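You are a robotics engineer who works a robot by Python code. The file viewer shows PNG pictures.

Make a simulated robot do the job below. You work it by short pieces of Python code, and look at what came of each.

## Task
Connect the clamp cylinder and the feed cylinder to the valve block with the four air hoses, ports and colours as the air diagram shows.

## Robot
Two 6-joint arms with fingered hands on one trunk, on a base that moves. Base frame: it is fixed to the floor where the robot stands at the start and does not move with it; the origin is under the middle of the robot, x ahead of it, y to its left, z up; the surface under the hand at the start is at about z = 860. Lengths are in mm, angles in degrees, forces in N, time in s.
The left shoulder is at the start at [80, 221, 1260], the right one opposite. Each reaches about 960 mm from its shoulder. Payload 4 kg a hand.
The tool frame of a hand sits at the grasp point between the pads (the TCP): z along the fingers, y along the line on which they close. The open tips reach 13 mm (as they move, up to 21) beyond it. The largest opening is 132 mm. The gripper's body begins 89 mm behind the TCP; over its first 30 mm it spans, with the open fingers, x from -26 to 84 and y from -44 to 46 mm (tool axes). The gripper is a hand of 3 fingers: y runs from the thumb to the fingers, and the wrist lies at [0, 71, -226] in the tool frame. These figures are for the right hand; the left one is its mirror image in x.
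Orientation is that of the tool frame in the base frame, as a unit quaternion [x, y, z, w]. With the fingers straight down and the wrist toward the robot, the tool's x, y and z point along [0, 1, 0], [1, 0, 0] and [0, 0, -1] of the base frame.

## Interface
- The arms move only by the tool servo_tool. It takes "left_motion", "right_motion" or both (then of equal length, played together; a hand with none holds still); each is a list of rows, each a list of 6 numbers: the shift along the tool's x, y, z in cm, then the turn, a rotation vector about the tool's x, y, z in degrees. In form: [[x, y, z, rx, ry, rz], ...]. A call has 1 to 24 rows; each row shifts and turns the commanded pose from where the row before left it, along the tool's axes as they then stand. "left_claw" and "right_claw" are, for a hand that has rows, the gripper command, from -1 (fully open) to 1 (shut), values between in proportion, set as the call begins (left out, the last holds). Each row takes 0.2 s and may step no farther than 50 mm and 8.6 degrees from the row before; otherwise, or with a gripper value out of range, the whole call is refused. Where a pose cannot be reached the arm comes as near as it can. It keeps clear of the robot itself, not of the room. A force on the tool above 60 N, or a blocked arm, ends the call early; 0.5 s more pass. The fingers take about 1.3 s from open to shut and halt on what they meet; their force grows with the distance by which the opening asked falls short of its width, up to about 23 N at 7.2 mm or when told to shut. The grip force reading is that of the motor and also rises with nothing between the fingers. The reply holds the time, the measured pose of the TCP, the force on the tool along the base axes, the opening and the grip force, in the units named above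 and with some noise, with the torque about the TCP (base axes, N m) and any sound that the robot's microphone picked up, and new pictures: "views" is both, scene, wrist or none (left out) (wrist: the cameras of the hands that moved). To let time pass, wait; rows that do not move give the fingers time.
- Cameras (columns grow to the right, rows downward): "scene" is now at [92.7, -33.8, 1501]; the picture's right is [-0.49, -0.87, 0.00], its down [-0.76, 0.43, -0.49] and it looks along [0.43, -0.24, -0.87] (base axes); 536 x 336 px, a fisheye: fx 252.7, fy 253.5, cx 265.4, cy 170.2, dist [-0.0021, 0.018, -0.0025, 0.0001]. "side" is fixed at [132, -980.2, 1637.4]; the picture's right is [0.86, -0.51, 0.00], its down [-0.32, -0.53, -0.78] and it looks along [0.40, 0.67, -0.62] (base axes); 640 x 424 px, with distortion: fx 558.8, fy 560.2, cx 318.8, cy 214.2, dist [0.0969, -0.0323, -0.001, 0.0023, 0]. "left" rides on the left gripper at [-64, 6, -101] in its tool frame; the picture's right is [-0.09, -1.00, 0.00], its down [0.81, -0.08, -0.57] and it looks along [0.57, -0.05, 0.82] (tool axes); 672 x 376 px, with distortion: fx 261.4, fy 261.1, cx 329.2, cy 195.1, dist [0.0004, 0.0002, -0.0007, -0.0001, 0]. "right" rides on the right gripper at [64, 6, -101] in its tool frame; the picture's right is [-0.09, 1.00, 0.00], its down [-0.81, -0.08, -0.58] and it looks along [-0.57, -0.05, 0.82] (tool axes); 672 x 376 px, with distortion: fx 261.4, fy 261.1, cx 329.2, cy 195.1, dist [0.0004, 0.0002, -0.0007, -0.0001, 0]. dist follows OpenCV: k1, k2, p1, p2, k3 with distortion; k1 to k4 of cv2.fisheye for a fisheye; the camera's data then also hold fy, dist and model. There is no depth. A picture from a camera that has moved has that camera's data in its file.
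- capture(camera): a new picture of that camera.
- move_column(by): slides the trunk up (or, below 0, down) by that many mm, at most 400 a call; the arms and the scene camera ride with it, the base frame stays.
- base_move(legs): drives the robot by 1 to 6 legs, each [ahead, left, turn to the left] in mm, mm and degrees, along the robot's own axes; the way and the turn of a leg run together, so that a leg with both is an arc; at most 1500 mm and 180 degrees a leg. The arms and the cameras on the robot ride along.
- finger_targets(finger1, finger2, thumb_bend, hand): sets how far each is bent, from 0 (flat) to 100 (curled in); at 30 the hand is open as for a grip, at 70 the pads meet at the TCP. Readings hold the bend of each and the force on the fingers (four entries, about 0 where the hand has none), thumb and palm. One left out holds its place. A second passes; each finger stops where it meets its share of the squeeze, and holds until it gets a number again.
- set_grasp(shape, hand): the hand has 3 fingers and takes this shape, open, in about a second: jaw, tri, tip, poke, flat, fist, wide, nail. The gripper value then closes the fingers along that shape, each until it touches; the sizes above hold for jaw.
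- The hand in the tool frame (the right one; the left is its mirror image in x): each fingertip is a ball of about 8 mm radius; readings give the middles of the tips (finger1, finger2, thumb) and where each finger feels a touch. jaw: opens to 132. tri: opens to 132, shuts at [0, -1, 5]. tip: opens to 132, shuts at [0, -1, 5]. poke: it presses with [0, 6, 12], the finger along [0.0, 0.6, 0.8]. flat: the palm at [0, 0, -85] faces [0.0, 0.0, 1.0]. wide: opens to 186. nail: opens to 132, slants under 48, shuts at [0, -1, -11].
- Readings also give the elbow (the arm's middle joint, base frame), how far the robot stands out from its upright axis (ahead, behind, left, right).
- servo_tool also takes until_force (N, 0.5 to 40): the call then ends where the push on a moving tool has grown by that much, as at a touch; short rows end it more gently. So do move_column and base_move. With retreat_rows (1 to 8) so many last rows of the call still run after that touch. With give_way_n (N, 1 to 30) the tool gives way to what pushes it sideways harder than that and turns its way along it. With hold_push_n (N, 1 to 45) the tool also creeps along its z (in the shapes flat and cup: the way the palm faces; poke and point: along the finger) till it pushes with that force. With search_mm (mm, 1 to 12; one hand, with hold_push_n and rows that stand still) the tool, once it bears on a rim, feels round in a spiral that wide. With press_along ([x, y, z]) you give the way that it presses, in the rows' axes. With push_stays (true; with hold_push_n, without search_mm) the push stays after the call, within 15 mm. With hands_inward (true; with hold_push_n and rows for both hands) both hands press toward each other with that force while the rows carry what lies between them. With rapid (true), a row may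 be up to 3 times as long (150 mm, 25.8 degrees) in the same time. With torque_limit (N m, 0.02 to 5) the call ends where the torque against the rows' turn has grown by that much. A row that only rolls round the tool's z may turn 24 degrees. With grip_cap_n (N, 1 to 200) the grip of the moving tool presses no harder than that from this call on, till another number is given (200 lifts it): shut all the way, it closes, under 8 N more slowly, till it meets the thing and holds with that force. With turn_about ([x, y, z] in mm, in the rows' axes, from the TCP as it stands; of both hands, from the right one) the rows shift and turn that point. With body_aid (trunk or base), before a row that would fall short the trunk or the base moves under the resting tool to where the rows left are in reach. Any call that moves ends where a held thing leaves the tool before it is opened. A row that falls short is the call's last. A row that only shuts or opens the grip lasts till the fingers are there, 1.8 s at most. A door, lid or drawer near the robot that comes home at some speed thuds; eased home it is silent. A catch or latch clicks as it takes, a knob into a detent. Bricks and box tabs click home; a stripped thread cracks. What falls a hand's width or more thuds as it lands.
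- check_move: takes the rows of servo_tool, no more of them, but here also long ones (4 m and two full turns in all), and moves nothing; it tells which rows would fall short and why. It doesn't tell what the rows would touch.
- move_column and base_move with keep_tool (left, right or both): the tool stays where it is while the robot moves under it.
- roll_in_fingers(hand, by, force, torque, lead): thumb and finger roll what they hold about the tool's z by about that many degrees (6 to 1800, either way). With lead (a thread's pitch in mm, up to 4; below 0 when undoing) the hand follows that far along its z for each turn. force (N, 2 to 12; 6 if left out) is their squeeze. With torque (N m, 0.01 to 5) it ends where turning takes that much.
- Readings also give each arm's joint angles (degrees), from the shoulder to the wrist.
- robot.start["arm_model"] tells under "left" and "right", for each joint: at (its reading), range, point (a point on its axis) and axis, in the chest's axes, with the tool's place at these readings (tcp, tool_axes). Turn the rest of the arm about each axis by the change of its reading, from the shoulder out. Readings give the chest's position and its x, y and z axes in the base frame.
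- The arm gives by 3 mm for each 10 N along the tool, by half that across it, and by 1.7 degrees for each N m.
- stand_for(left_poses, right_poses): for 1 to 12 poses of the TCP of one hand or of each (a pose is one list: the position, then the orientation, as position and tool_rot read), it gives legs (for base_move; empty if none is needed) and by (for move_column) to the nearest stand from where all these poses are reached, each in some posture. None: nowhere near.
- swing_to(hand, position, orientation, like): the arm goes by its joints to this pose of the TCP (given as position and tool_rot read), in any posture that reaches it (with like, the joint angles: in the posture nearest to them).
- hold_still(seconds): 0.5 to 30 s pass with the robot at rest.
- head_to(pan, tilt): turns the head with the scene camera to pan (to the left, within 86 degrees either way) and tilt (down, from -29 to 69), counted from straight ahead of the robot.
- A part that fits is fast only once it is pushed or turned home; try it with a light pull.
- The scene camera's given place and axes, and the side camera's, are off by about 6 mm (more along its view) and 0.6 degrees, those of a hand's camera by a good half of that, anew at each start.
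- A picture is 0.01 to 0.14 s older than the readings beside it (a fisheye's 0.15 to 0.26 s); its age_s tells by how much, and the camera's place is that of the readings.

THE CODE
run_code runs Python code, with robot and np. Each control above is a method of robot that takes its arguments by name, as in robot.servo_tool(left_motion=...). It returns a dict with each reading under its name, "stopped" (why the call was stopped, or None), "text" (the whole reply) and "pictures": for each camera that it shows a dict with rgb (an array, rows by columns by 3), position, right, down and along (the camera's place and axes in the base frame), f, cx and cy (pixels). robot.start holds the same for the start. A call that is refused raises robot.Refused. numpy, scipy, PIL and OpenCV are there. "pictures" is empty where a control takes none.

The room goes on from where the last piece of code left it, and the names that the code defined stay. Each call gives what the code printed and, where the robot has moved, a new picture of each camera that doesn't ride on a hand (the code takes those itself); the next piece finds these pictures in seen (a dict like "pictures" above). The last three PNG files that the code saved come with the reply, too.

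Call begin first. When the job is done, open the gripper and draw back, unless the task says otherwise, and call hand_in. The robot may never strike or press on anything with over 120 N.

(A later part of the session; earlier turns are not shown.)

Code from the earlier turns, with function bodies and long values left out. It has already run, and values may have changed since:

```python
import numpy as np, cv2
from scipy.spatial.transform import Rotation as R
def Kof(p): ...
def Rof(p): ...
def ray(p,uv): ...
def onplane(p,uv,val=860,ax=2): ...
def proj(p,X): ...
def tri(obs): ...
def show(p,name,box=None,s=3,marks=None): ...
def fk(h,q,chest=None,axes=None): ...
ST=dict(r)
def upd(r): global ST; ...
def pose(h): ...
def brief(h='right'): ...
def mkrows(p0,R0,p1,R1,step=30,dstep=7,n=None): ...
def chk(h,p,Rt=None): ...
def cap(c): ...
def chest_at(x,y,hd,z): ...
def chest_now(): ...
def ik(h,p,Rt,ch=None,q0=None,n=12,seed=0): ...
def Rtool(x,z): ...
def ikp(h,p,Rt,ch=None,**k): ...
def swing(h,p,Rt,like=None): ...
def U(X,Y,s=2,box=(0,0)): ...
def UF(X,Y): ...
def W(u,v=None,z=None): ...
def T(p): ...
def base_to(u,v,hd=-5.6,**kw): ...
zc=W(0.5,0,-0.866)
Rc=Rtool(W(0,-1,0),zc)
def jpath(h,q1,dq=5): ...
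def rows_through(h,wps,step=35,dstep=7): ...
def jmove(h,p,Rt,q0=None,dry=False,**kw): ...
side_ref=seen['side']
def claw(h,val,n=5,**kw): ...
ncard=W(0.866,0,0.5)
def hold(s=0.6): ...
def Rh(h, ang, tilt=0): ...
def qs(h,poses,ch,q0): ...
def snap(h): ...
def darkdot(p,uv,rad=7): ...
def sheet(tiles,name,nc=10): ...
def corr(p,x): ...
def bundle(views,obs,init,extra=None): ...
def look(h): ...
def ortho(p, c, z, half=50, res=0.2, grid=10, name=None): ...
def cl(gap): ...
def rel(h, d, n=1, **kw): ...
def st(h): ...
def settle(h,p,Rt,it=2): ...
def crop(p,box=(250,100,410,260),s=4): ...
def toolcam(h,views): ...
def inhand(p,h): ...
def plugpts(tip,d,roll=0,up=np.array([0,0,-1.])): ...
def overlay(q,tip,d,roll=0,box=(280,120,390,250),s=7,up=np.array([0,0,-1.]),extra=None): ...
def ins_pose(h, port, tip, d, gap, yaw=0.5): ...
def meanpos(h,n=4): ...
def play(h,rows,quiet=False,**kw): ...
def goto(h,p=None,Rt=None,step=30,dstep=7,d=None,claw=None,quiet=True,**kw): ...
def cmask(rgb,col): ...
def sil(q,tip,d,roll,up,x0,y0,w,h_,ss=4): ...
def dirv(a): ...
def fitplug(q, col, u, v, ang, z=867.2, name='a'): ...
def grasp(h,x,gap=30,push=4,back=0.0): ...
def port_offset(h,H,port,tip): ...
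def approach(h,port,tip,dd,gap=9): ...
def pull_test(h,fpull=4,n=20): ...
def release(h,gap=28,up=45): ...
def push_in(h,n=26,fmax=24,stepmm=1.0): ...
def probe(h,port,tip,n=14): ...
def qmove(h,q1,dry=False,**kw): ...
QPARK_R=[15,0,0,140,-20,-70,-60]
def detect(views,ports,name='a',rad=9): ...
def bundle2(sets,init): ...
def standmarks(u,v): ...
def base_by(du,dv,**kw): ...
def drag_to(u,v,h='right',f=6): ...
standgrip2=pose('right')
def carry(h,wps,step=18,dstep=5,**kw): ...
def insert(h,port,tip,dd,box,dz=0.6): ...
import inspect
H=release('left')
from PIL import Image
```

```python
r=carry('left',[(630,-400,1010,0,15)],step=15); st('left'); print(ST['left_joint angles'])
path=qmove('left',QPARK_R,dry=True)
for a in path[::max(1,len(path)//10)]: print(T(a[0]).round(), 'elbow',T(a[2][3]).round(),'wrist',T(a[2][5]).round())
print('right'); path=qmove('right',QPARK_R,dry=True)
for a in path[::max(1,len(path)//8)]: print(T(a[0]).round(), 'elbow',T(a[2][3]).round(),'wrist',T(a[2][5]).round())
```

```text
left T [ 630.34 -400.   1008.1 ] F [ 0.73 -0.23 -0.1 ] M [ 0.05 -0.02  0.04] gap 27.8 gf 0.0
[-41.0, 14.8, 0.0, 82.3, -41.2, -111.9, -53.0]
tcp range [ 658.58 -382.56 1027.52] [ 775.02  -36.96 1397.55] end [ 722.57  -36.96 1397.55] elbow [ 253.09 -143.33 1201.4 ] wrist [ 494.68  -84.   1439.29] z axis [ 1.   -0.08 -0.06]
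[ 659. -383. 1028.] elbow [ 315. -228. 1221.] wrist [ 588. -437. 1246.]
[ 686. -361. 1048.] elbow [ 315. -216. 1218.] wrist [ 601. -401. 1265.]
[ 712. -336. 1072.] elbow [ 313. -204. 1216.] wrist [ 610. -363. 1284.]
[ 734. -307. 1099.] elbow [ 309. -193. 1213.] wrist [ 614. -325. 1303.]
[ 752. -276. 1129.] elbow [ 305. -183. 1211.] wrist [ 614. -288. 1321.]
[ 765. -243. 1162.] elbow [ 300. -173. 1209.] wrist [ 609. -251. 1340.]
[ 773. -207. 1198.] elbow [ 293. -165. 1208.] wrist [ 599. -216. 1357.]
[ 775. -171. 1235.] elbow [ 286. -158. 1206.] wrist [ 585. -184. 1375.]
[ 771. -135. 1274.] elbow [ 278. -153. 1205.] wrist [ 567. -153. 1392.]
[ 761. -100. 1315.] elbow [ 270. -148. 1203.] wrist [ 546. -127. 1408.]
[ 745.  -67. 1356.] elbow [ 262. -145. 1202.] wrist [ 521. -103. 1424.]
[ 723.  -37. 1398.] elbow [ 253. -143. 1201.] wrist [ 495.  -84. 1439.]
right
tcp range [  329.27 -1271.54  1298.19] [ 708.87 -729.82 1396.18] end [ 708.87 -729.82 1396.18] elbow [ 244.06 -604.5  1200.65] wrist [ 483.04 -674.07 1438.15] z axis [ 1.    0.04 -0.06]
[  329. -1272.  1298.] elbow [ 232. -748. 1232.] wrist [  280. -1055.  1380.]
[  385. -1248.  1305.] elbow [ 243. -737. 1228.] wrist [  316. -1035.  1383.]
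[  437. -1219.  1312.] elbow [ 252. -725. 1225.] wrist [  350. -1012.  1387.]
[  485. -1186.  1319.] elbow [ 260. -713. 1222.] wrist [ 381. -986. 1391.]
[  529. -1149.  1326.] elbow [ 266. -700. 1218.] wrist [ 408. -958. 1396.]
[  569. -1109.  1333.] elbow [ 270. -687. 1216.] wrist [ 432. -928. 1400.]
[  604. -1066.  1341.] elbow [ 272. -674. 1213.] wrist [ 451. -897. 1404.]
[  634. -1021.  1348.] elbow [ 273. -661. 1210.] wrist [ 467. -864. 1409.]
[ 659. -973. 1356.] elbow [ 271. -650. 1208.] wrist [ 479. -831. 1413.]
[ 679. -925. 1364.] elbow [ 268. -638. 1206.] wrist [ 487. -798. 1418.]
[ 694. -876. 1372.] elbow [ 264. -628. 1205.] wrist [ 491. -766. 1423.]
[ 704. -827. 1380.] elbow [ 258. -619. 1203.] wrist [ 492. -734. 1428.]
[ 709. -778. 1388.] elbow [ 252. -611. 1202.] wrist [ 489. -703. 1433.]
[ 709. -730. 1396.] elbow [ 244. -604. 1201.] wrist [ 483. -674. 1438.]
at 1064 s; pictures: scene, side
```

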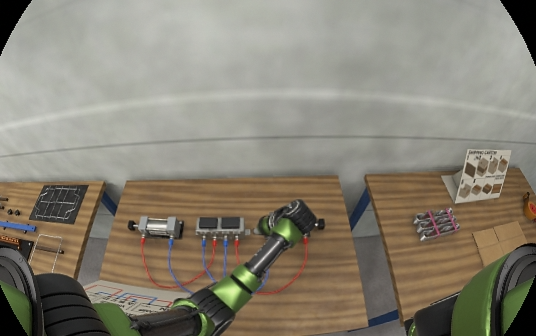

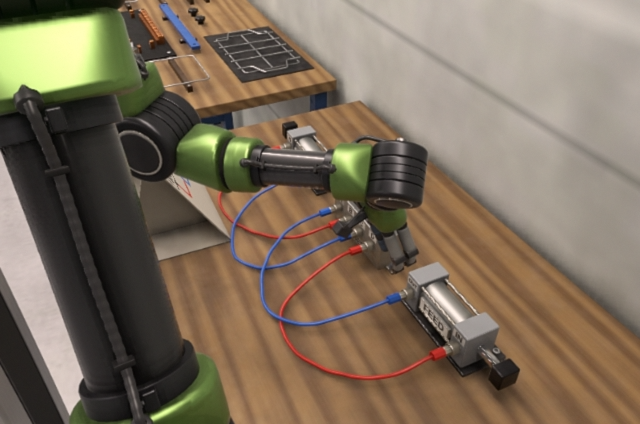

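```python
base_by(-130,0)
qmove('left',QPARK_R); qmove('right',QPARK_R); st('left'); st('right')
r=upd(robot.head_to(pan=5,tilt=50))
S=cap('scene')
ortho(S,(560,-180),865,480,1.0,50,'a')
```

```text
base [  -1.52 -369.81] -6.9 None
tcp range [ 528.01 -382.74 1026.93] [ 645.3   -37.27 1396.92] end [ 593.4   -37.27 1396.92] elbow [ 123.38 -142.69 1201.51] wrist [ 365.47  -83.85 1439.02] z axis [ 1.   -0.08 -0.06]
t 1071.5 left pos [ 585.5  -94.3 1398.8] q [ 15.    0.1   0.  140.4 -19.9 -70.6 -60.2] F [ 0.8  0.1 -0.6] M [-0.01, -0.01, -0.02] gap 27.8 gf 0.0 stop None
tcp range [  197.4  -1269.43  1297.47] [ 576.14 -727.74 1396.97] end [ 576.09 -727.74 1396.97] elbow [ 111.58 -601.55 1201.19] wrist [ 350.36 -671.45 1438.82] z axis [ 1.    0.04 -0.06]
t 1079.0 right pos [ 504.2 -781.1 1395.9] q [ 15.4   0.1   0.  140.3 -19.7 -70.2 -60.2] F [0.3 0.  0.1] M [-0.03, 0.03, 0.02] gap 29.1 gf 0.0 stop None
  left T [ 591.85  -33.   1397.9 ] F [-1.37  0.67  1.2 ] M [ 0.02  0.   -0.01] gap 27.8 gf 0.1
  right T [ 578.02 -728.17 1395.9 ] F [0.3  0.03 0.1 ] M [-0.03  0.03  0.02] gap 29.1 gf 0.0
at 1080 s; pictures: scene, side, a.png
```

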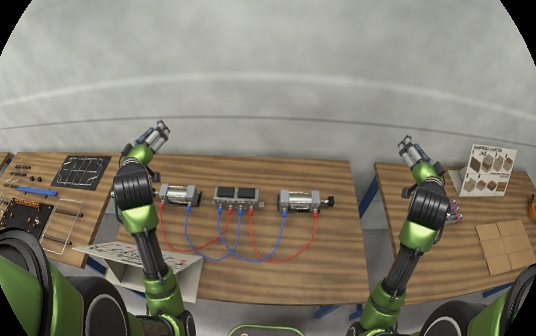

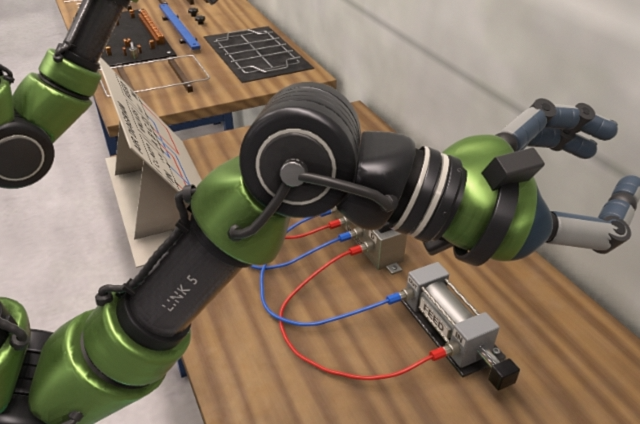

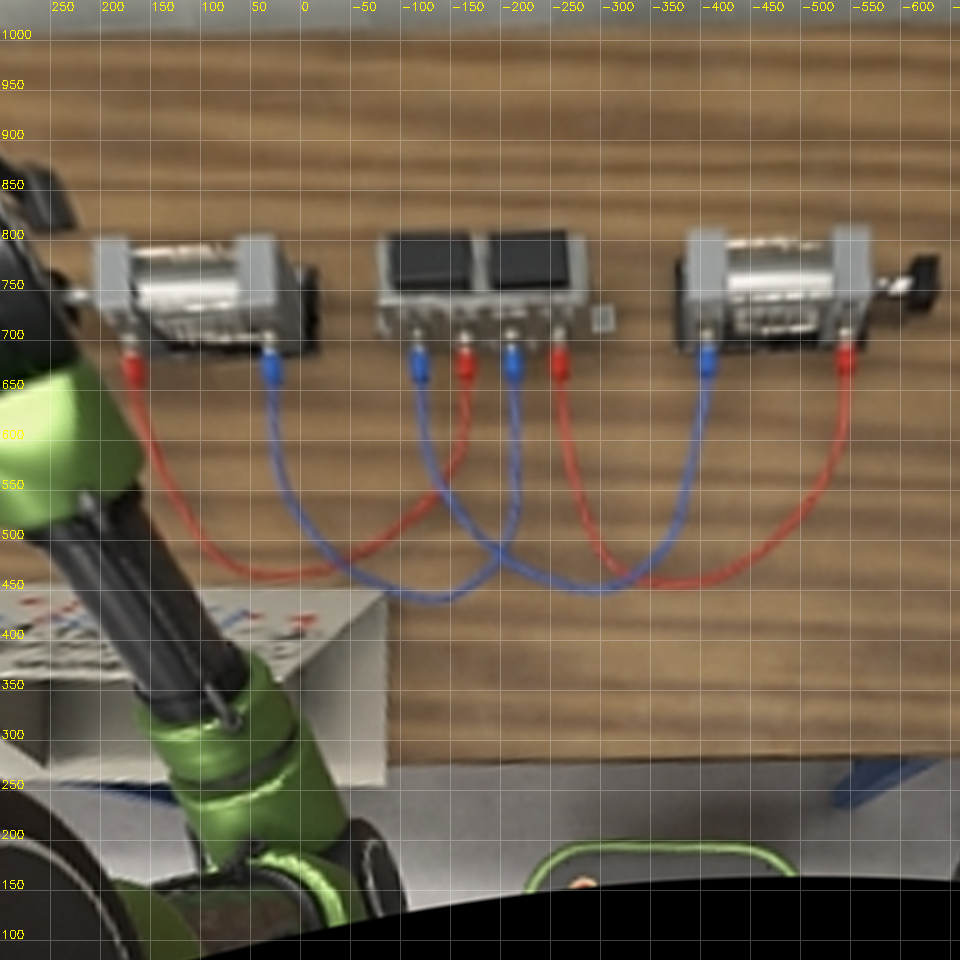

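```python
base_to(-230,-370); base_to(-225,515)
r=upd(robot.set_grasp(shape='jaw',hand='right')); claw('right',0.2,5)
print(zc,ncard,Rc.as_quat(), T(Rc.apply([1,0,0])),T(Rc.apply([0,1,0])),T(Rc.apply([0,0,1])))
print(standgrip2)
print(ST['right_joint angles'],ST['left_joint angles'])
r=upd(robot.head_to(pan=-35,tilt=45)); S=cap('scene'); show(S,'a',s=2,marks=standmarks(296,124))
```

```text
base [-225.69 -364.66] -6.4 None
base [-232.42  509.45] -5.2 None
[ 0.5  -0.05 -0.87] [ 0.86 -0.08  0.5 ] [-0.65  0.72 -0.19  0.17] [-0. -1.  0.] [-0.87  0.   -0.5 ] [ 0.5  -0.   -0.87]
(array([ 326.1,   92.2, 1088.4]), Rotation.from_matrix(array([[-0.05, -0.86,  0.5 ],
                            [-1.  ,  0.04, -0.03],
                            [-0.  , -0.5 , -0.87]])))
[15.4, 0.2, 0.0, 140.2, -19.7, -70.2, -60.2] [15.1, 0.0, 0.0, 140.5, -19.9, -70.5, -60.1]
Traceback (most recent call last):
  File "code125", line 6, in <module>
    r=upd(robot.head_to(pan=-35,tilt=45)); S=cap('scene'); show(S,'a',s=2,marks=standmarks(296,124))
                                                           ~~~~^^^^^^^^^^^^^^^^^^^^^^^^^^^^^^^^^^^^^
  File "code2", line 35, in show
    for u in np.array(marks).reshape(-1,2):
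             ~~~~~~~~~~~~~~~~~~~~~~~^^^^^^
ValueError: cannot reshape array of size 15 into shape (2)
at 1092 s; pictures: scene, side
```

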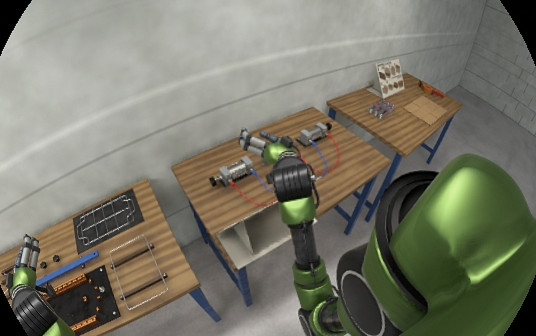

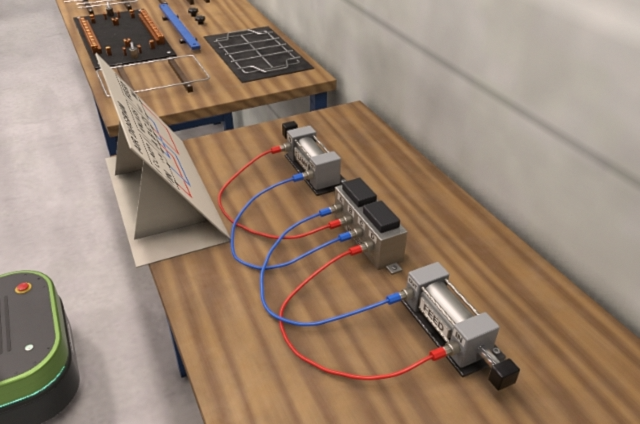

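```python
SD=cap('side'); side_conn=SD
def zoomcorners(p,pts,name,r=14,s=12):
    ims=[]
    for (x,y) in pts:
        b=(int(x)-r,int(y)-r,int(x)+r,int(y)+r); a=crop(p,b,s).copy()
        c=((np.array([x,y])-b[:2]+.5)*s-.5).round().astype(int); cv2.drawMarker(a,tuple(int(k) for k in c),(255,0,255),0,14,1); ims.append(a)
    return ims
p_ref=[(310,378),(409,338),(227,227)]
p_now=[(136,266),(231,240),(106,156)]
ims=zoomcorners(side_ref,p_ref,'a')+zoomcorners(SD,p_now,'a'); sheet(ims,'a',3)
for P_,q_ in ((side_ref,p_ref),(SD,p_now)):
    print([T(onplane(P_,np.array(k,float),861)).round(1) for k in q_])
top=W(296,124,1119)
Rc3=standgrip2[1]; zc3=Rc3.apply([0,0,1])
path=jmove('right',standgrip2[0]-155*zc3,Rc3,q0=[33,-11,0,137,35,-64,150],dry=True)
for a in path[::max(1,len(path)//10)]: print(T(a[0]).round(), None if a[2] is None else ('elbow',T(a[2][3]).round(),'wrist',T(a[2][5]).round()))
```

```text
[array([ 448.1, -458.9,  861. ]), array([ 637.5, -457.9,  861. ]), array([443.7, -35.1, 861. ])]
[array([244.1, -74.1, 861. ]), array([438.1, -79.6, 861. ]), array([255.2, 363.2, 861. ])]
target q [ 40.36  -7.28   0.   135.89  42.41 -70.86 145.95] tcp range [ 237.91   21.23 1222.5 ] [ 352.44  163.93 1423.67]
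[ 352.  164. 1403.] ('elbow', array([-115.,  282., 1200.]), 'wrist', array([ 124.,  215., 1438.]))
[ 349.  144. 1418.] ('elbow', array([-120.,  282., 1200.]), 'wrist', array([ 121.,  204., 1433.]))
[ 340.  115. 1424.] ('elbow', array([-125.,  282., 1200.]), 'wrist', array([ 117.,  193., 1428.]))
[ 327.   84. 1418.] ('elbow', array([-129.,  283., 1199.]), 'wrist', array([ 112.,  182., 1422.]))
[ 312.   54. 1399.] ('elbow', array([-134.,  284., 1199.]), 'wrist', array([ 107.,  171., 1417.]))
[ 295.   32. 1369.] ('elbow', array([-138.,  285., 1199.]), 'wrist', array([ 101.,  160., 1411.]))
[ 279.   22. 1332.] ('elbow', array([-143.,  287., 1199.]), 'wrist', array([  95.,  150., 1406.]))
[ 265.   25. 1293.] ('elbow', array([-147.,  289., 1198.]), 'wrist', array([  89.,  141., 1400.]))
[ 254.   43. 1258.] ('elbow', array([-151.,  292., 1198.]), 'wrist', array([  81.,  131., 1395.]))
[ 245.   73. 1234.] ('elbow', array([-155.,  295., 1198.]), 'wrist', array([  74.,  122., 1389.]))
[ 239.  110. 1223.] ('elbow', array([-158.,  298., 1199.]), 'wrist', array([  66.,  114., 1384.]))
at 1092 s; pictures: a.png
```

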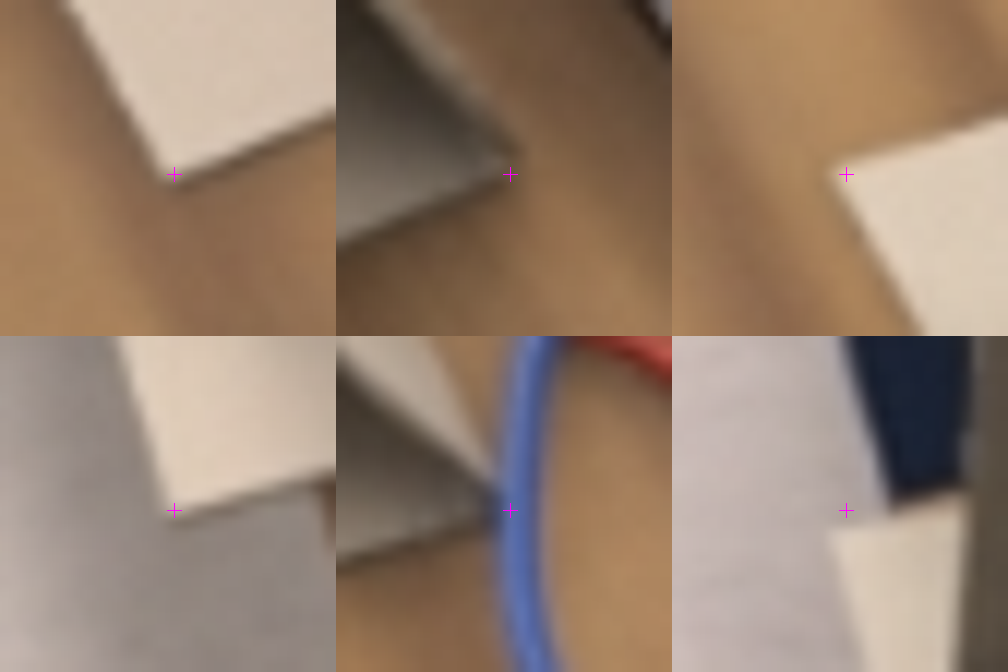

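```python
ref_c=[T(onplane(side_ref,np.array(k,float),862)) for k in [(309.5,378.4),(409.6,336.8),(225.8,226.2)]]
now_c=[T(onplane(SD,np.array(k,float),862)) for k in [(135.3,266.2),(104.7,157.8)]]
print(np.round(ref_c,1),np.round(now_c,1))
top=W(289,132,1119)
jmove('right',top-120*zc,Rc,q0=[33,-11,0,137,35,-64,150]); hold(0.5)
H=look('right'); show(H,'a',s=2,marks=proj(H,np.array(standmarks(289,132))))
```

```text
[[ 446.7 -459.9  862. ]
 [ 639.3 -456.8  862. ]
 [ 441.9  -32.6  862. ]] [[242.7 -75.3 862. ]
 [250.9 354.2 862. ]]
target q [ 38.19 -10.3    0.   138.85  38.27 -68.43 148.97] tcp range [ 229.     27.61 1222.92] [ 352.07  164.15 1425.68]
t 1101.7 right pos [ 242.   108.4 1223.4] q [ 38.  -10.    0.  138.9  37.8 -68.6 149.5] F [ 0.2  0.6 -0.6] M [-0.01, 0.0, 0.01] gap 52.8 gf 0.1 stop None
at 1103 s; pictures: scene, side, a.png
```

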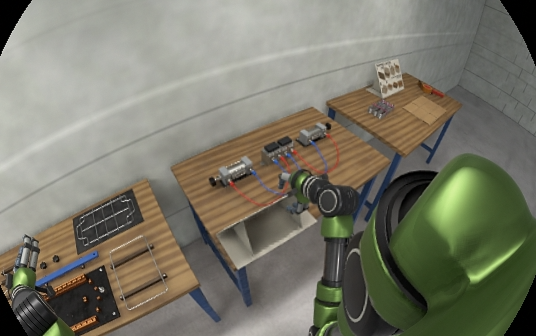

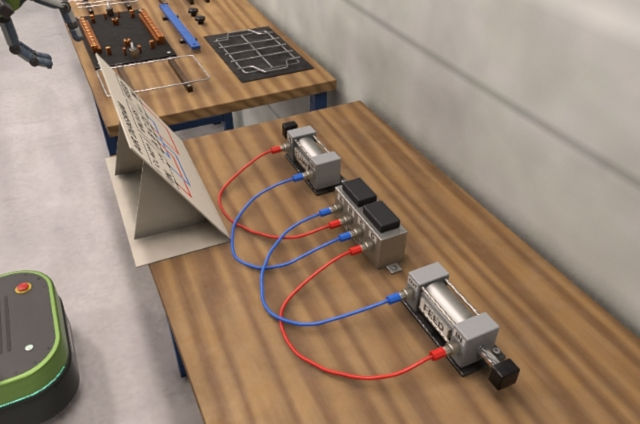

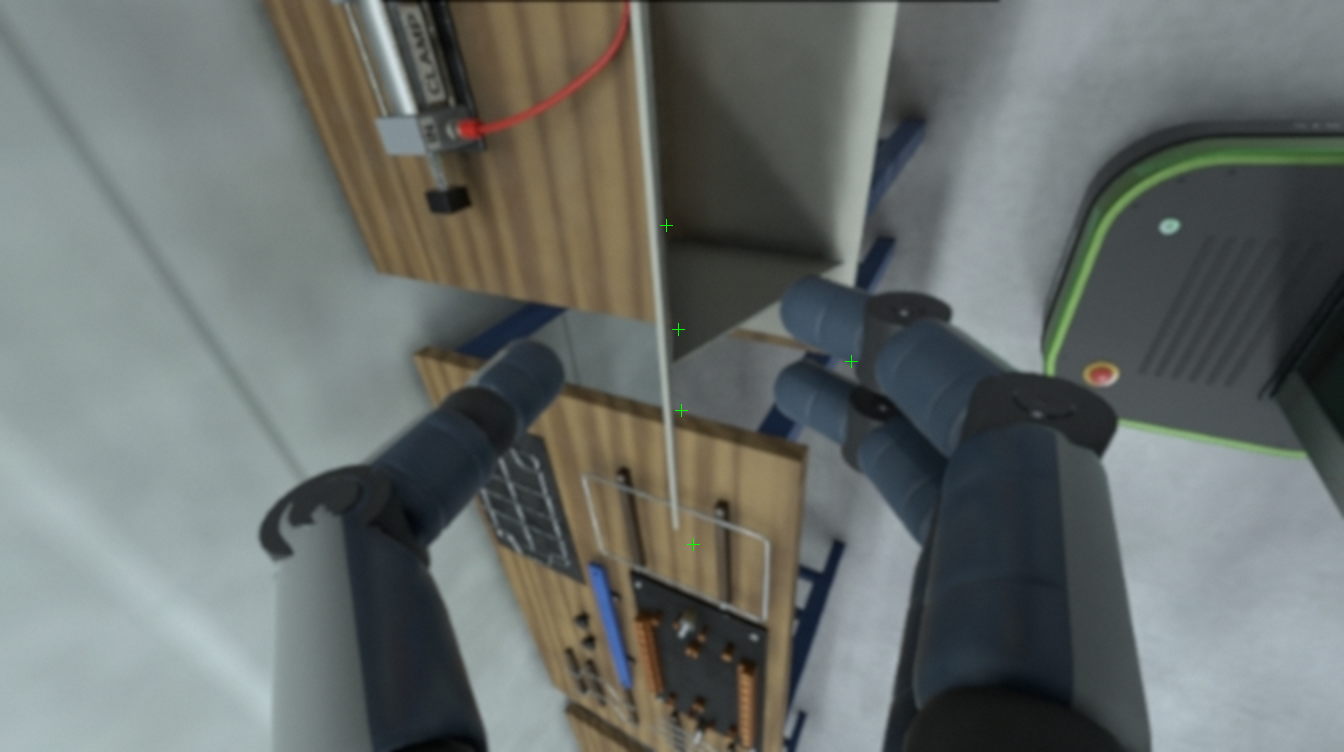

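```python
top=W(296,124,1119)
Rg=R.from_euler('z',-0.8,degrees=True)*Rc
goto('right',top-60*zc,Rg,step=15)
goto('right',top+35*zc+1*ncard,Rg,step=10,until_force=4); st('right')
claw('right',0.75,5); st('right'); claw('right',1,5); st('right'); print(ST['right_fingertips'],ST['right_finger forces'],ST['right_joint angles'])
H=look('right'); show(H,'a',s=2,marks=proj(H,np.array(standmarks(296,124))))
```

```text
right T [ 313.98  122.12 1089.3 ] F [ 0.14 -0.39  1.2 ] M [-0.01 -0.01  0.03] gap 52.8 gf 0.0
  right T [ 313.98  122.12 1089.5 ] F [-0.31  0.07  0.2 ] M [0.   0.   0.03] gap 16.6 gf 0.0
  right T [ 314.48  122.17 1089.1 ] F [-0.19 -0.12 -0.6 ] M [ 0.02  0.05 -0.02] gap 0.9 gf 23.1
[[11.8, 6.2, 5.4], [-11.4, 6.0, 3.6], [0.8, -7.1, 2.7]] [11.6, 9.8, 0.0, 0.0, 20.3, 0.0] [30.5, -6.6, 0.0, 111.4, 40.9, -45.2, 137.9]
at 1113 s; pictures: scene, side, a.png
```

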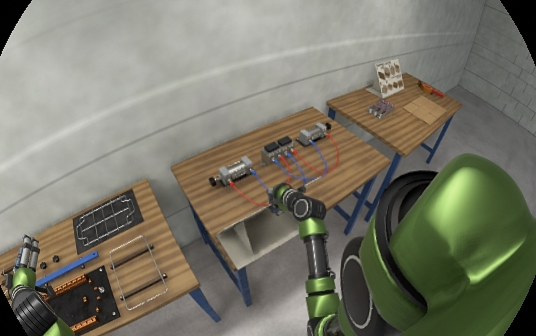

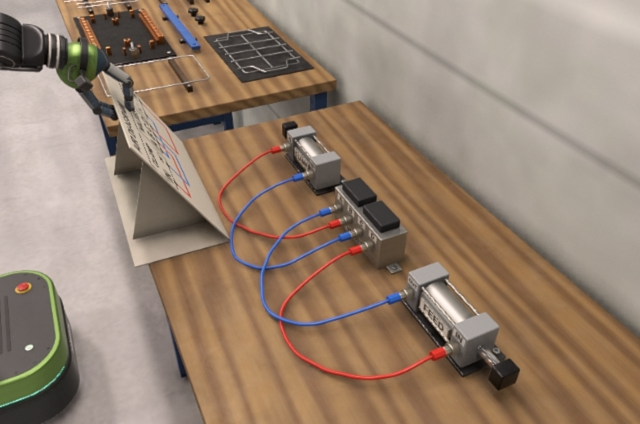

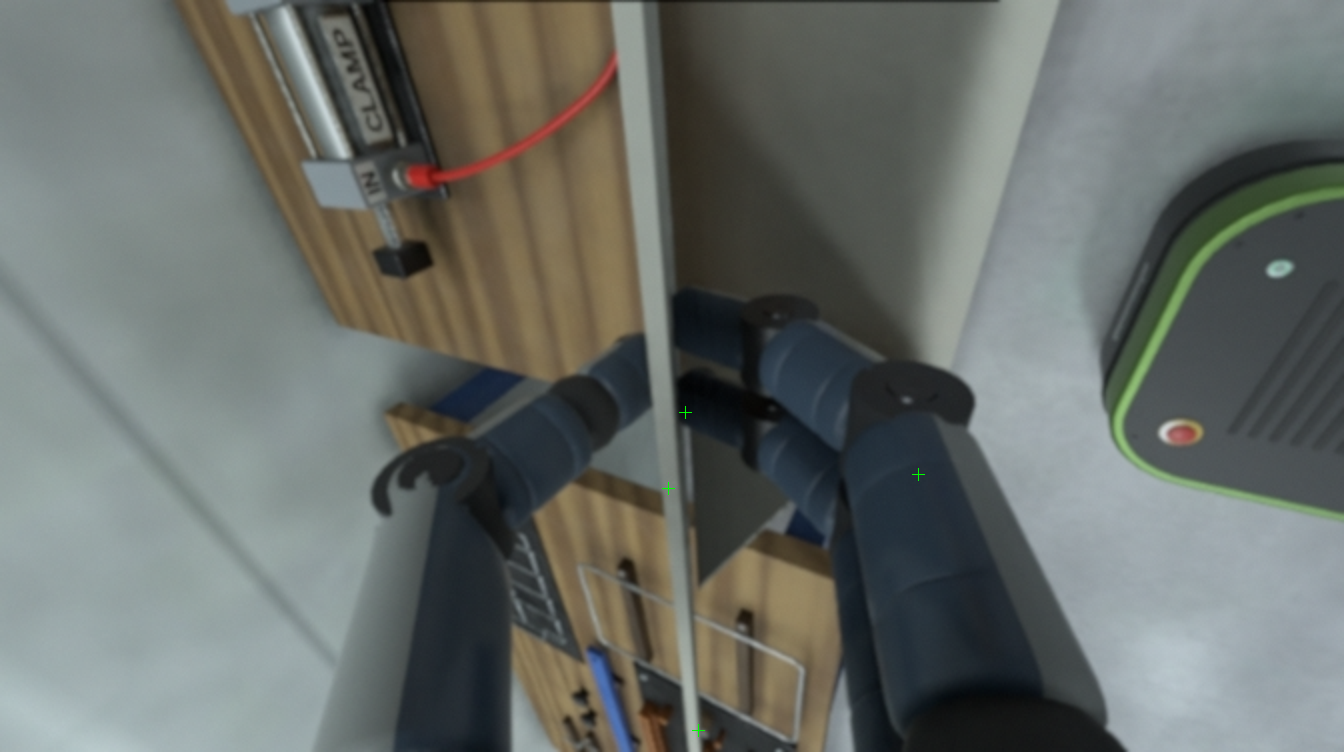

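```python
goto('right',d=W(-30,0,0),step=4,until_force=5); st('right')
drag_to(283,-50)
```

```text
right T [ 283.19  124.63 1089.9 ] F [-0.17  0.69  0.1 ] M [0.02 0.04 0.  ] gap 0.9 gf 22.6
base [-231.28  336.94] -5.2 None
  right T [ 281.88  -51.64 1090.5 ] F [-0.96 -0.5  -0.1 ] M [-0.01 -0.   -0.03] gap 1.0 gf 23.2
at 1120 s; pictures: scene, side
```

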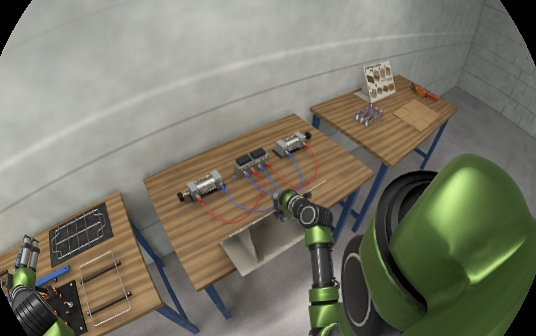

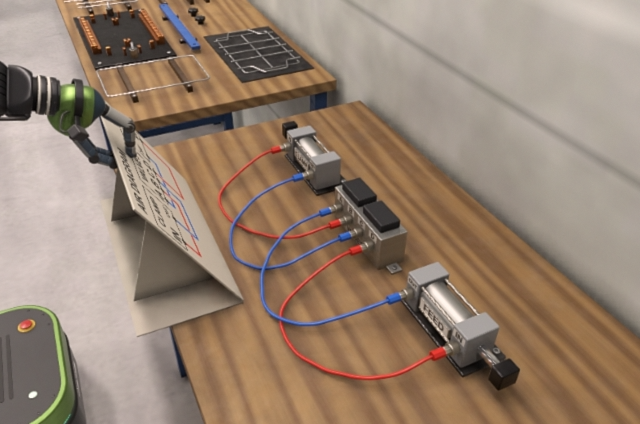

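```python
drag_to(283,-253)
SD=cap('side'); show(SD,'a',s=2)
q=np.array(ST['right_joint angles']); print(q)
cz=chest_now()[0][2]
for bv in (140,40,-60,-160,-260):
    for bu in (-230,-130,-30,40):
        b=W(bu,bv,0); ch=chest_at(b[0],b[1],-5.6,cz)
        print(bu,bv,qs('right',[(W(u,-253,1089),Rc) for u in (283,380,470)],ch,q), qs('left',[(W(470,v,z),Rh('left',0,15)) for v,z in ((-50,880),(-200,880),(-200,1000),(-350,880))],ch,np.array([-30,10,0,80,-30,-100,-50.])))
```

```text
base [-229.35  134.76] -5.3 None
  right T [ 284.34 -252.96 1090.3 ] F [ 0.04 -0.4  -0.1 ] M [0.03 0.   0.06] gap 0.9 gf 22.8
[ 32.9 -10.7   0.  115.5  42.7 -46.7 135.9]
-230 140 ['114/-48/133', '101/-42/141', '85/-37/144'] ['none', 'none', 'none', 'none']
-130 140 ['124/-56/120', '115/-48/133', '103/-43/140'] ['none', 'none', 'none', 'none']
-30 140 ['130/-75/105', '124/-57/120', '116/-48/132'] ['none', 'none', 'none', 'none']
40 140 ['130/-96/96', '129/-69/109', '123/-54/123'] ['none', 'none', 'none', 'none']
-230 40 ['120/-37/154', '107/-36/161', '91/-33/163'] ['none', 'none', 'none', 'none']
-130 40 ['130/-37/137', '120/-37/154', '108/-36/160'] ['none', 'none', 'none', 'none']
-30 40 ['136/-53/104', '130/-37/136', '122/-37/152'] ['32/-89/-29', 'none', 'none', 'none']
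40 40 ['137/-97/83', '135/-45/114', '129/-36/141'] ['52/-98/-29', 'none', '37/-108/-25', 'none']
-230 -60 ['none', 'none', 'none'] ['none', 'none', 'none', 'none']
-130 -60 ['none', 'none', 'none'] ['15/-74/-34', 'none', 'none', 'none']
-30 -60 ['none', 'none', 'none'] ['59/-92/-41', 'none', '57/-109/-40', 'none']
40 -60 ['none', 'none', 'none'] ['71/-98/-39', '35/-95/-23', 'none', 'none']
-230 -160 ['none', 'none', 'none'] ['none', 'none', 'none', 'none']
-130 -160 ['none', 'none', 'none'] ['47/-78/-51', 'none', '55/-99/-51', 'none']
-30 -160 ['none', 'none', 'none'] ['71/-87/-52', '49/-92/-36', '77/-110/-51', 'none']
40 -160 ['none', 'none', 'none'] ['83/-91/-49', '63/-99/-34', 'none', 'none']
-230 -260 ['none', 'none', 'none'] ['none', 'none', '36/-85/-56', 'none']
-130 -260 ['none', 'none', 'none'] ['56/-73/-61', '38/-79/-45', '71/-98/-62', 'none']
-30 -260 ['none', 'none', 'none'] ['78/-79/-63', '66/-90/-47', '90/-106/-61', '32/-89/-29']
40 -260 ['none', 'none', 'none'] ['89/-81/-61', '78/-95/-44', '100/-111/-57', '52/-98/-29']
at 1124 s; pictures: scene, side, a.png
```

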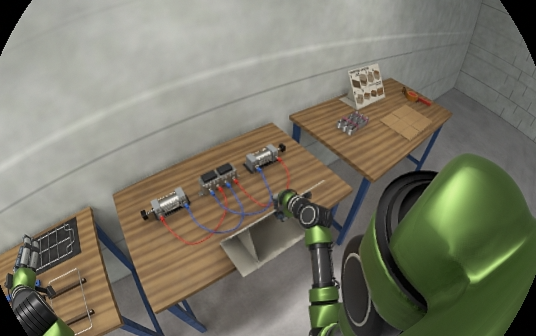

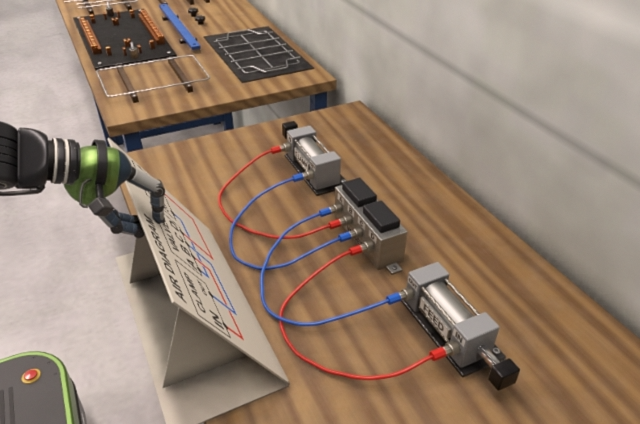

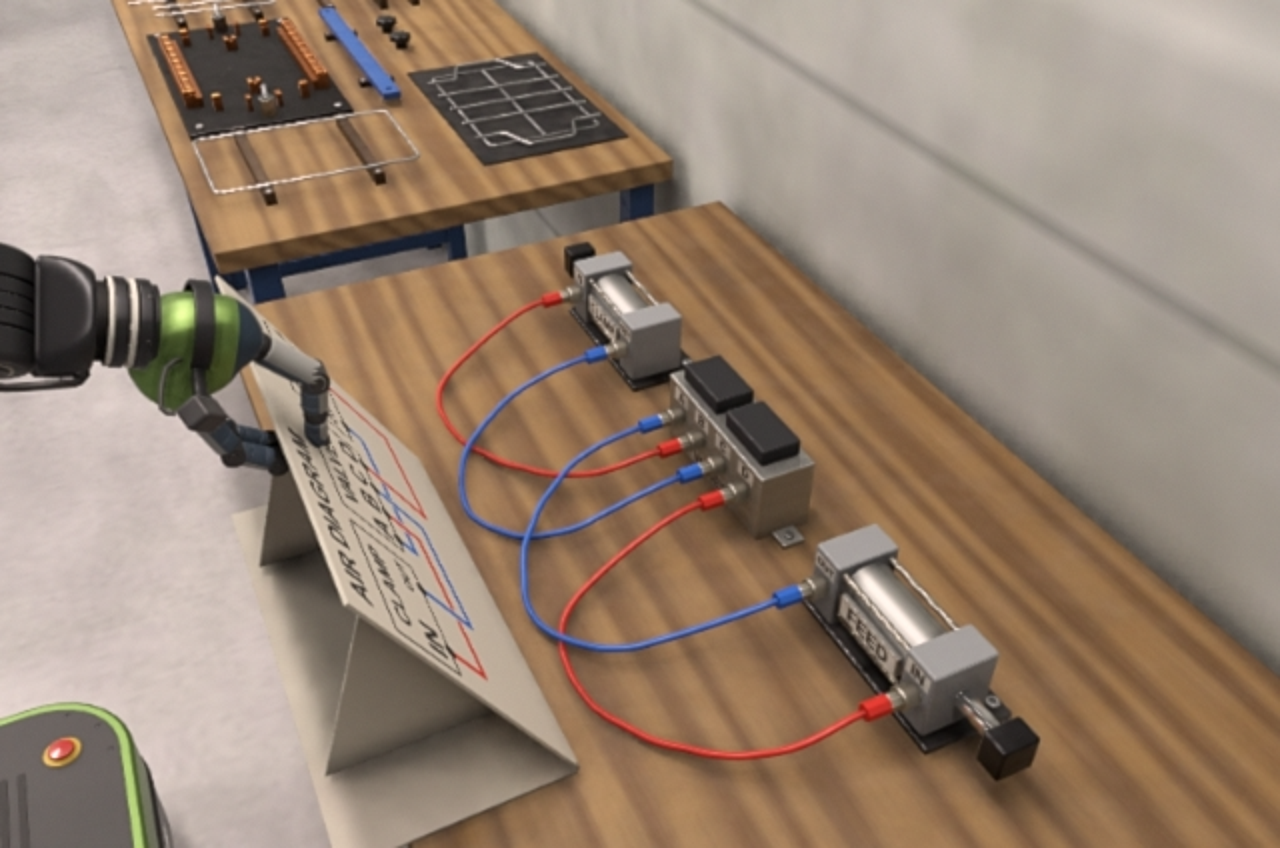

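```python
def pushstand(du,dz=0,dv=0,f=5,step=4):
    r=goto('right',d=W(du,dv,dz),step=step,until_force=f,quiet=True); hold(0.5); st('right'); 
    if r['stopped']: print(r['stopped'])
    return cap('side')
a1=pushstand(25); a2=pushstand(25)
sheet([crop(a,(130,120,470,424),2) for a in (a1,a2)],'a',2)
```

```text
right T [ 309.83 -251.57 1091.  ] F [-2.29 -0.22  0.1 ] M [0.08 0.05 0.03] gap 1.2 gf 23.0
  >> ["stopped in row 5 (right hand): the force on the tool changed by as much as was asked; the commanded pose now lies on the row's line, as far along as the tool got"]
  right T [ 317.64 -252.31 1090.4 ] F [-2.38 -2.34  2.7 ] M [ 0.04  0.04 -0.02] gap 1.5 gf 22.6
stopped in row 5 (right hand): the force on the tool changed by as much as was asked; the commanded pose now lies on the row's line, as far along as the tool got
at 1129 s; pictures: scene, side, a.png
```

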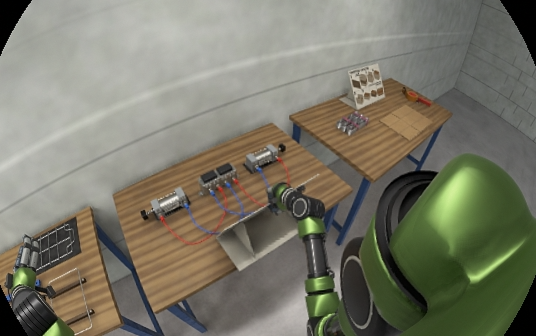

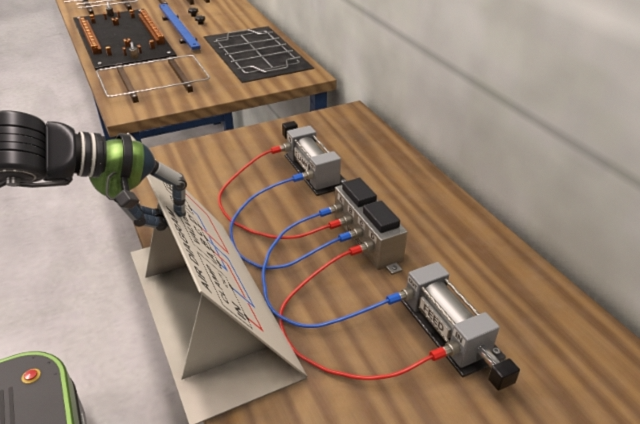

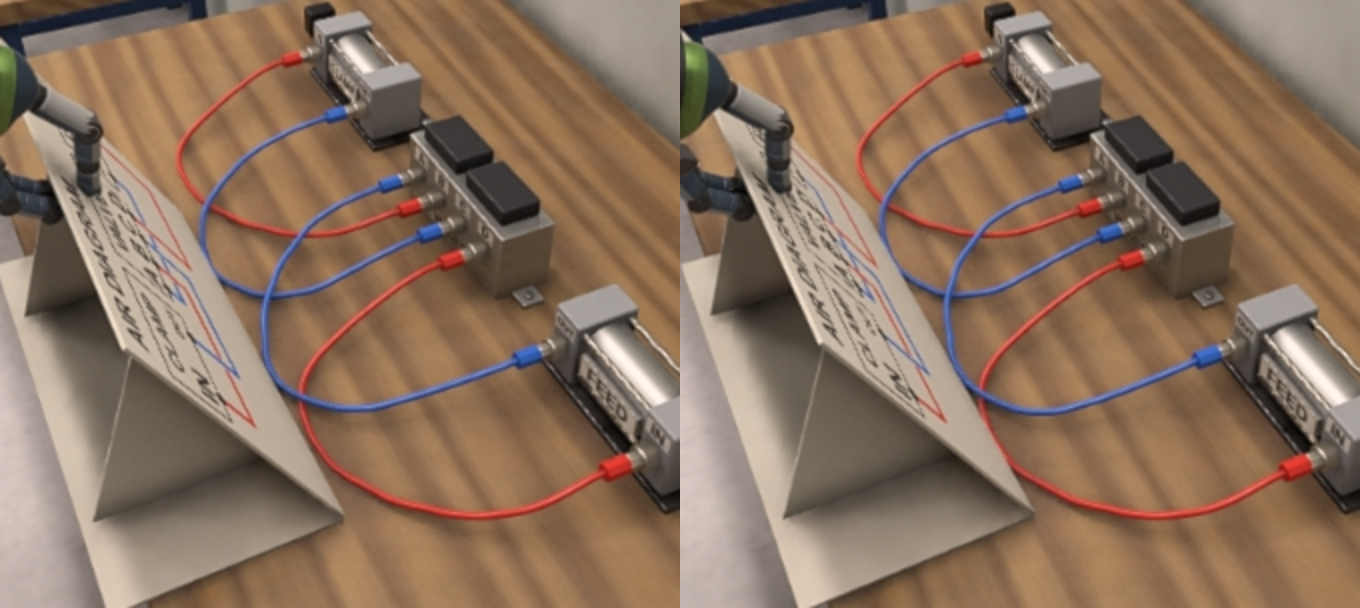

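```python
ims=[cap('side') for _ in range(4)]
A=dict(ims[0]); A['rgb']=np.mean([i['rgb'] for i in ims],0).round().astype(np.uint8)
sheet([crop(side_conn,(200,190,360,400),4),crop(A,(200,190,360,400),4)],'a',2)
H=look('right'); show(H,'b',s=2); st('right'); print(ST['right_fingertips'],ST['right_finger forces'])
```

```text
right T [ 317.74 -252.3  1090.4 ] F [-1.79 -2.29  2.9 ] M [0.   0.07 0.02] gap 1.5 gf 22.9
[[11.7, 6.6, 4.1], [-11.4, 6.0, 3.6], [0.1, -7.8, 3.1]] [12.2, 11.5, 0.0, 0.1, 23.4, 0.0]
at 1129 s; pictures: scene, side, a.png, b.png
```

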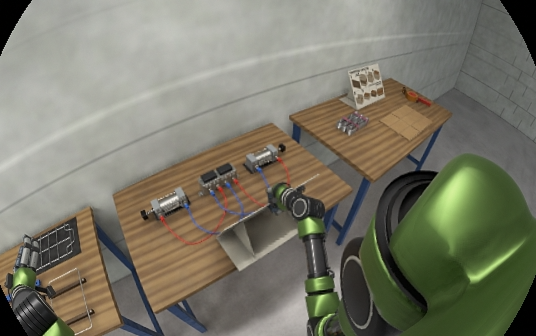

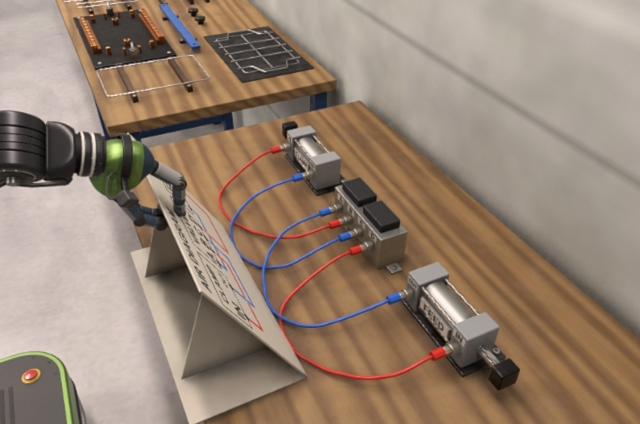

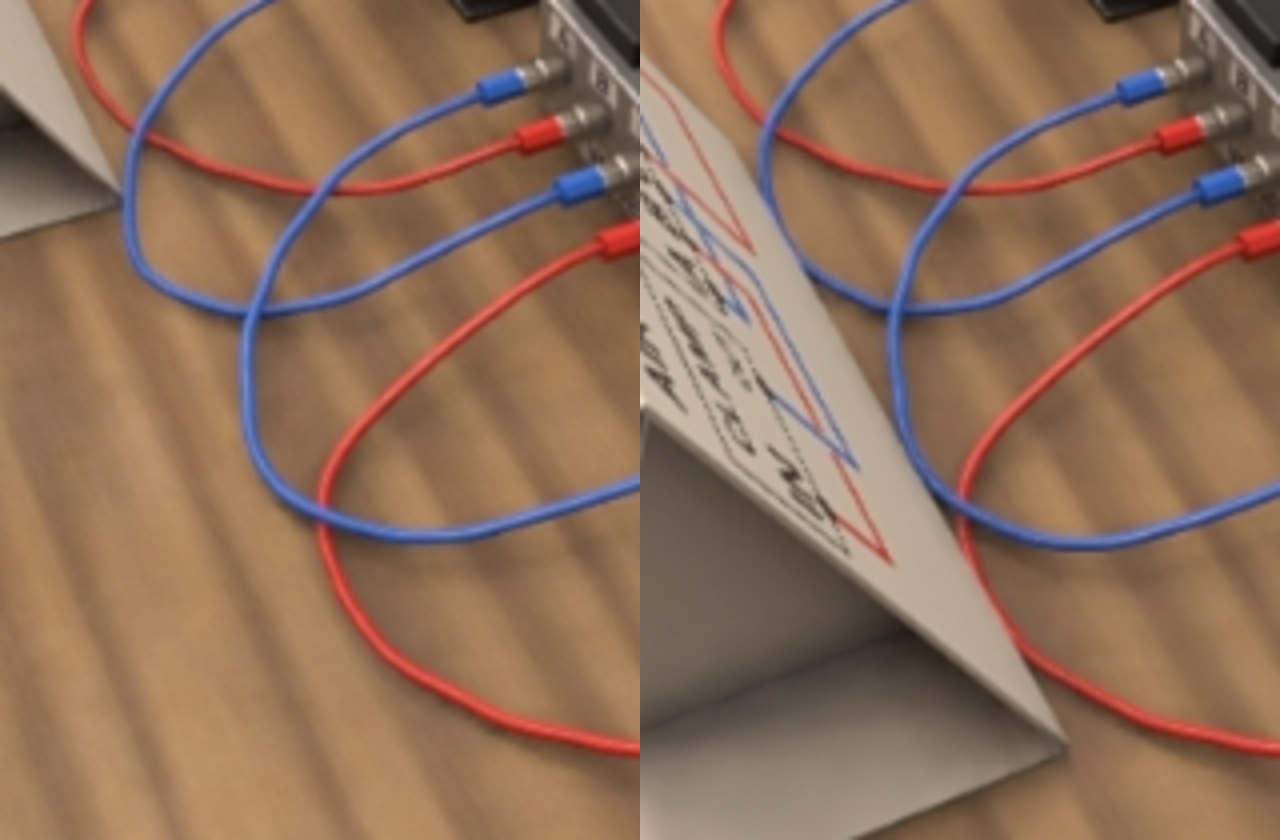

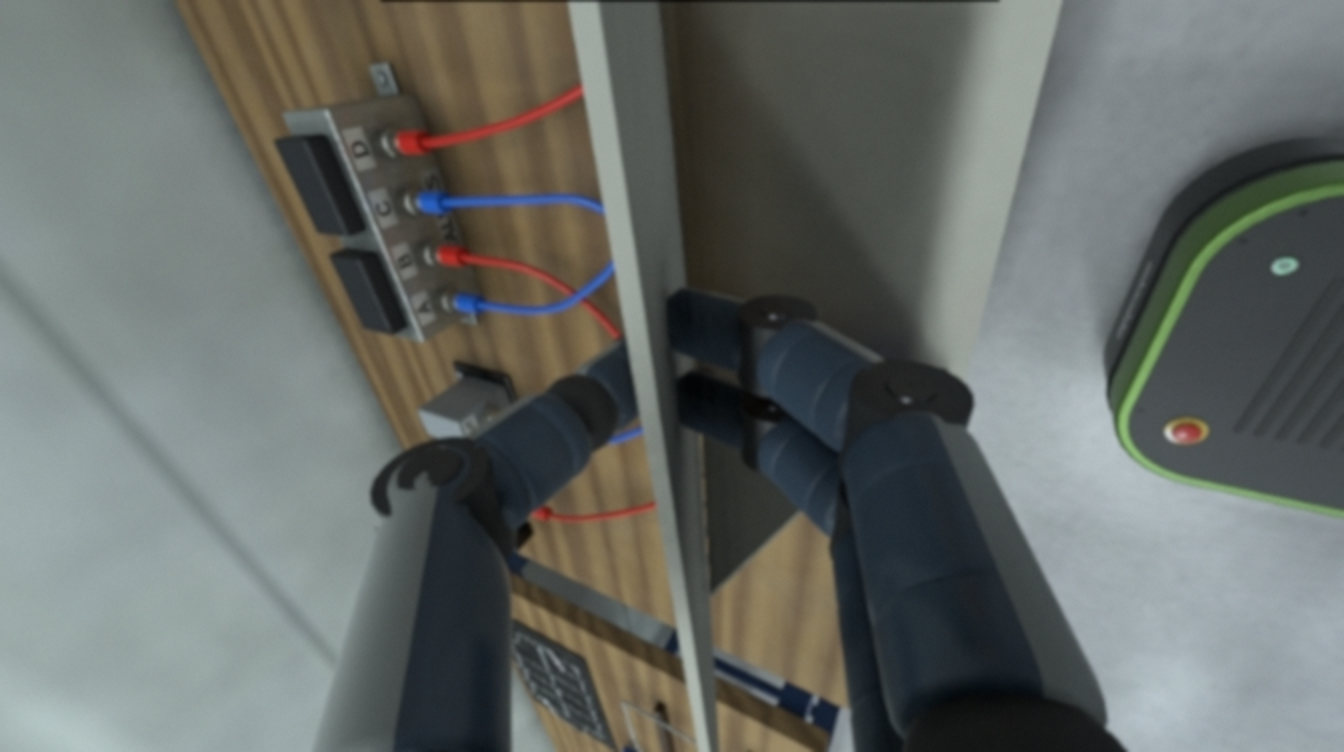

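```python
a1=pushstand(-30)
show(a1,'a',s=2)
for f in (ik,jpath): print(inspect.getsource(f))
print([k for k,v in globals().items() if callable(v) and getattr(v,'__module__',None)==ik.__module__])
print({k:ST[k] for k in ST if 'out' in k or 'stand' in k})
```

```text
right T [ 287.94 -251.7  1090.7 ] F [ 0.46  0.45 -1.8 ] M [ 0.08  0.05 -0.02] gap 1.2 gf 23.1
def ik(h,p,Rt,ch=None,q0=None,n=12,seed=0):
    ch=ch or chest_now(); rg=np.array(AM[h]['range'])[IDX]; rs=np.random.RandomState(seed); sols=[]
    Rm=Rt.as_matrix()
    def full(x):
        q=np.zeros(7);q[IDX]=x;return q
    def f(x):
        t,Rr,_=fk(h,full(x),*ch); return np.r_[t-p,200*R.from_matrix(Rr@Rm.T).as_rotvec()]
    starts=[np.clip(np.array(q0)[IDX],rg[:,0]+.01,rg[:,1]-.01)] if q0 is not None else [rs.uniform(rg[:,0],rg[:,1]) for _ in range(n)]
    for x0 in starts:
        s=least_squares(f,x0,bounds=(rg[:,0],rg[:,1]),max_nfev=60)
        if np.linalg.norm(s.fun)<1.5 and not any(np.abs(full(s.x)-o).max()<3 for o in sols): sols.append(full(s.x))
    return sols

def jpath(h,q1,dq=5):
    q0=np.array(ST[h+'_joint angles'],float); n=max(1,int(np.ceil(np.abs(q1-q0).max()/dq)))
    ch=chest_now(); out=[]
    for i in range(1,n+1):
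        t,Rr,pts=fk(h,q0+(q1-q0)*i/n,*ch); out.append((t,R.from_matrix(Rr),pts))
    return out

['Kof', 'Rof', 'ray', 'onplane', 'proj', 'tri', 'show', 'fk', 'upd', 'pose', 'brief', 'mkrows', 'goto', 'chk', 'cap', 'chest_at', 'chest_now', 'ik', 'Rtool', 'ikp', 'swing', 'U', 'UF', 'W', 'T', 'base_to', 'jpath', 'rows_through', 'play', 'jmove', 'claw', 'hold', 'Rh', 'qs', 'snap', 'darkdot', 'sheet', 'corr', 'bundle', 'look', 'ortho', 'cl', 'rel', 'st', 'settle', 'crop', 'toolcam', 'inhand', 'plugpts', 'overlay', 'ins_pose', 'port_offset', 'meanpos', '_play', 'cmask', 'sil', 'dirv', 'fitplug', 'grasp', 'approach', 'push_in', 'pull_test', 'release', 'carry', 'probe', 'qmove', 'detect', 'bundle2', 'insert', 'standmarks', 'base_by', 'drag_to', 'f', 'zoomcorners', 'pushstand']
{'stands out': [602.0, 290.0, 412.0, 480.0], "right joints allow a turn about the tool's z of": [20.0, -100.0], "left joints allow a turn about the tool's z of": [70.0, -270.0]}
at 1132 s; pictures: scene, side, a.png
```

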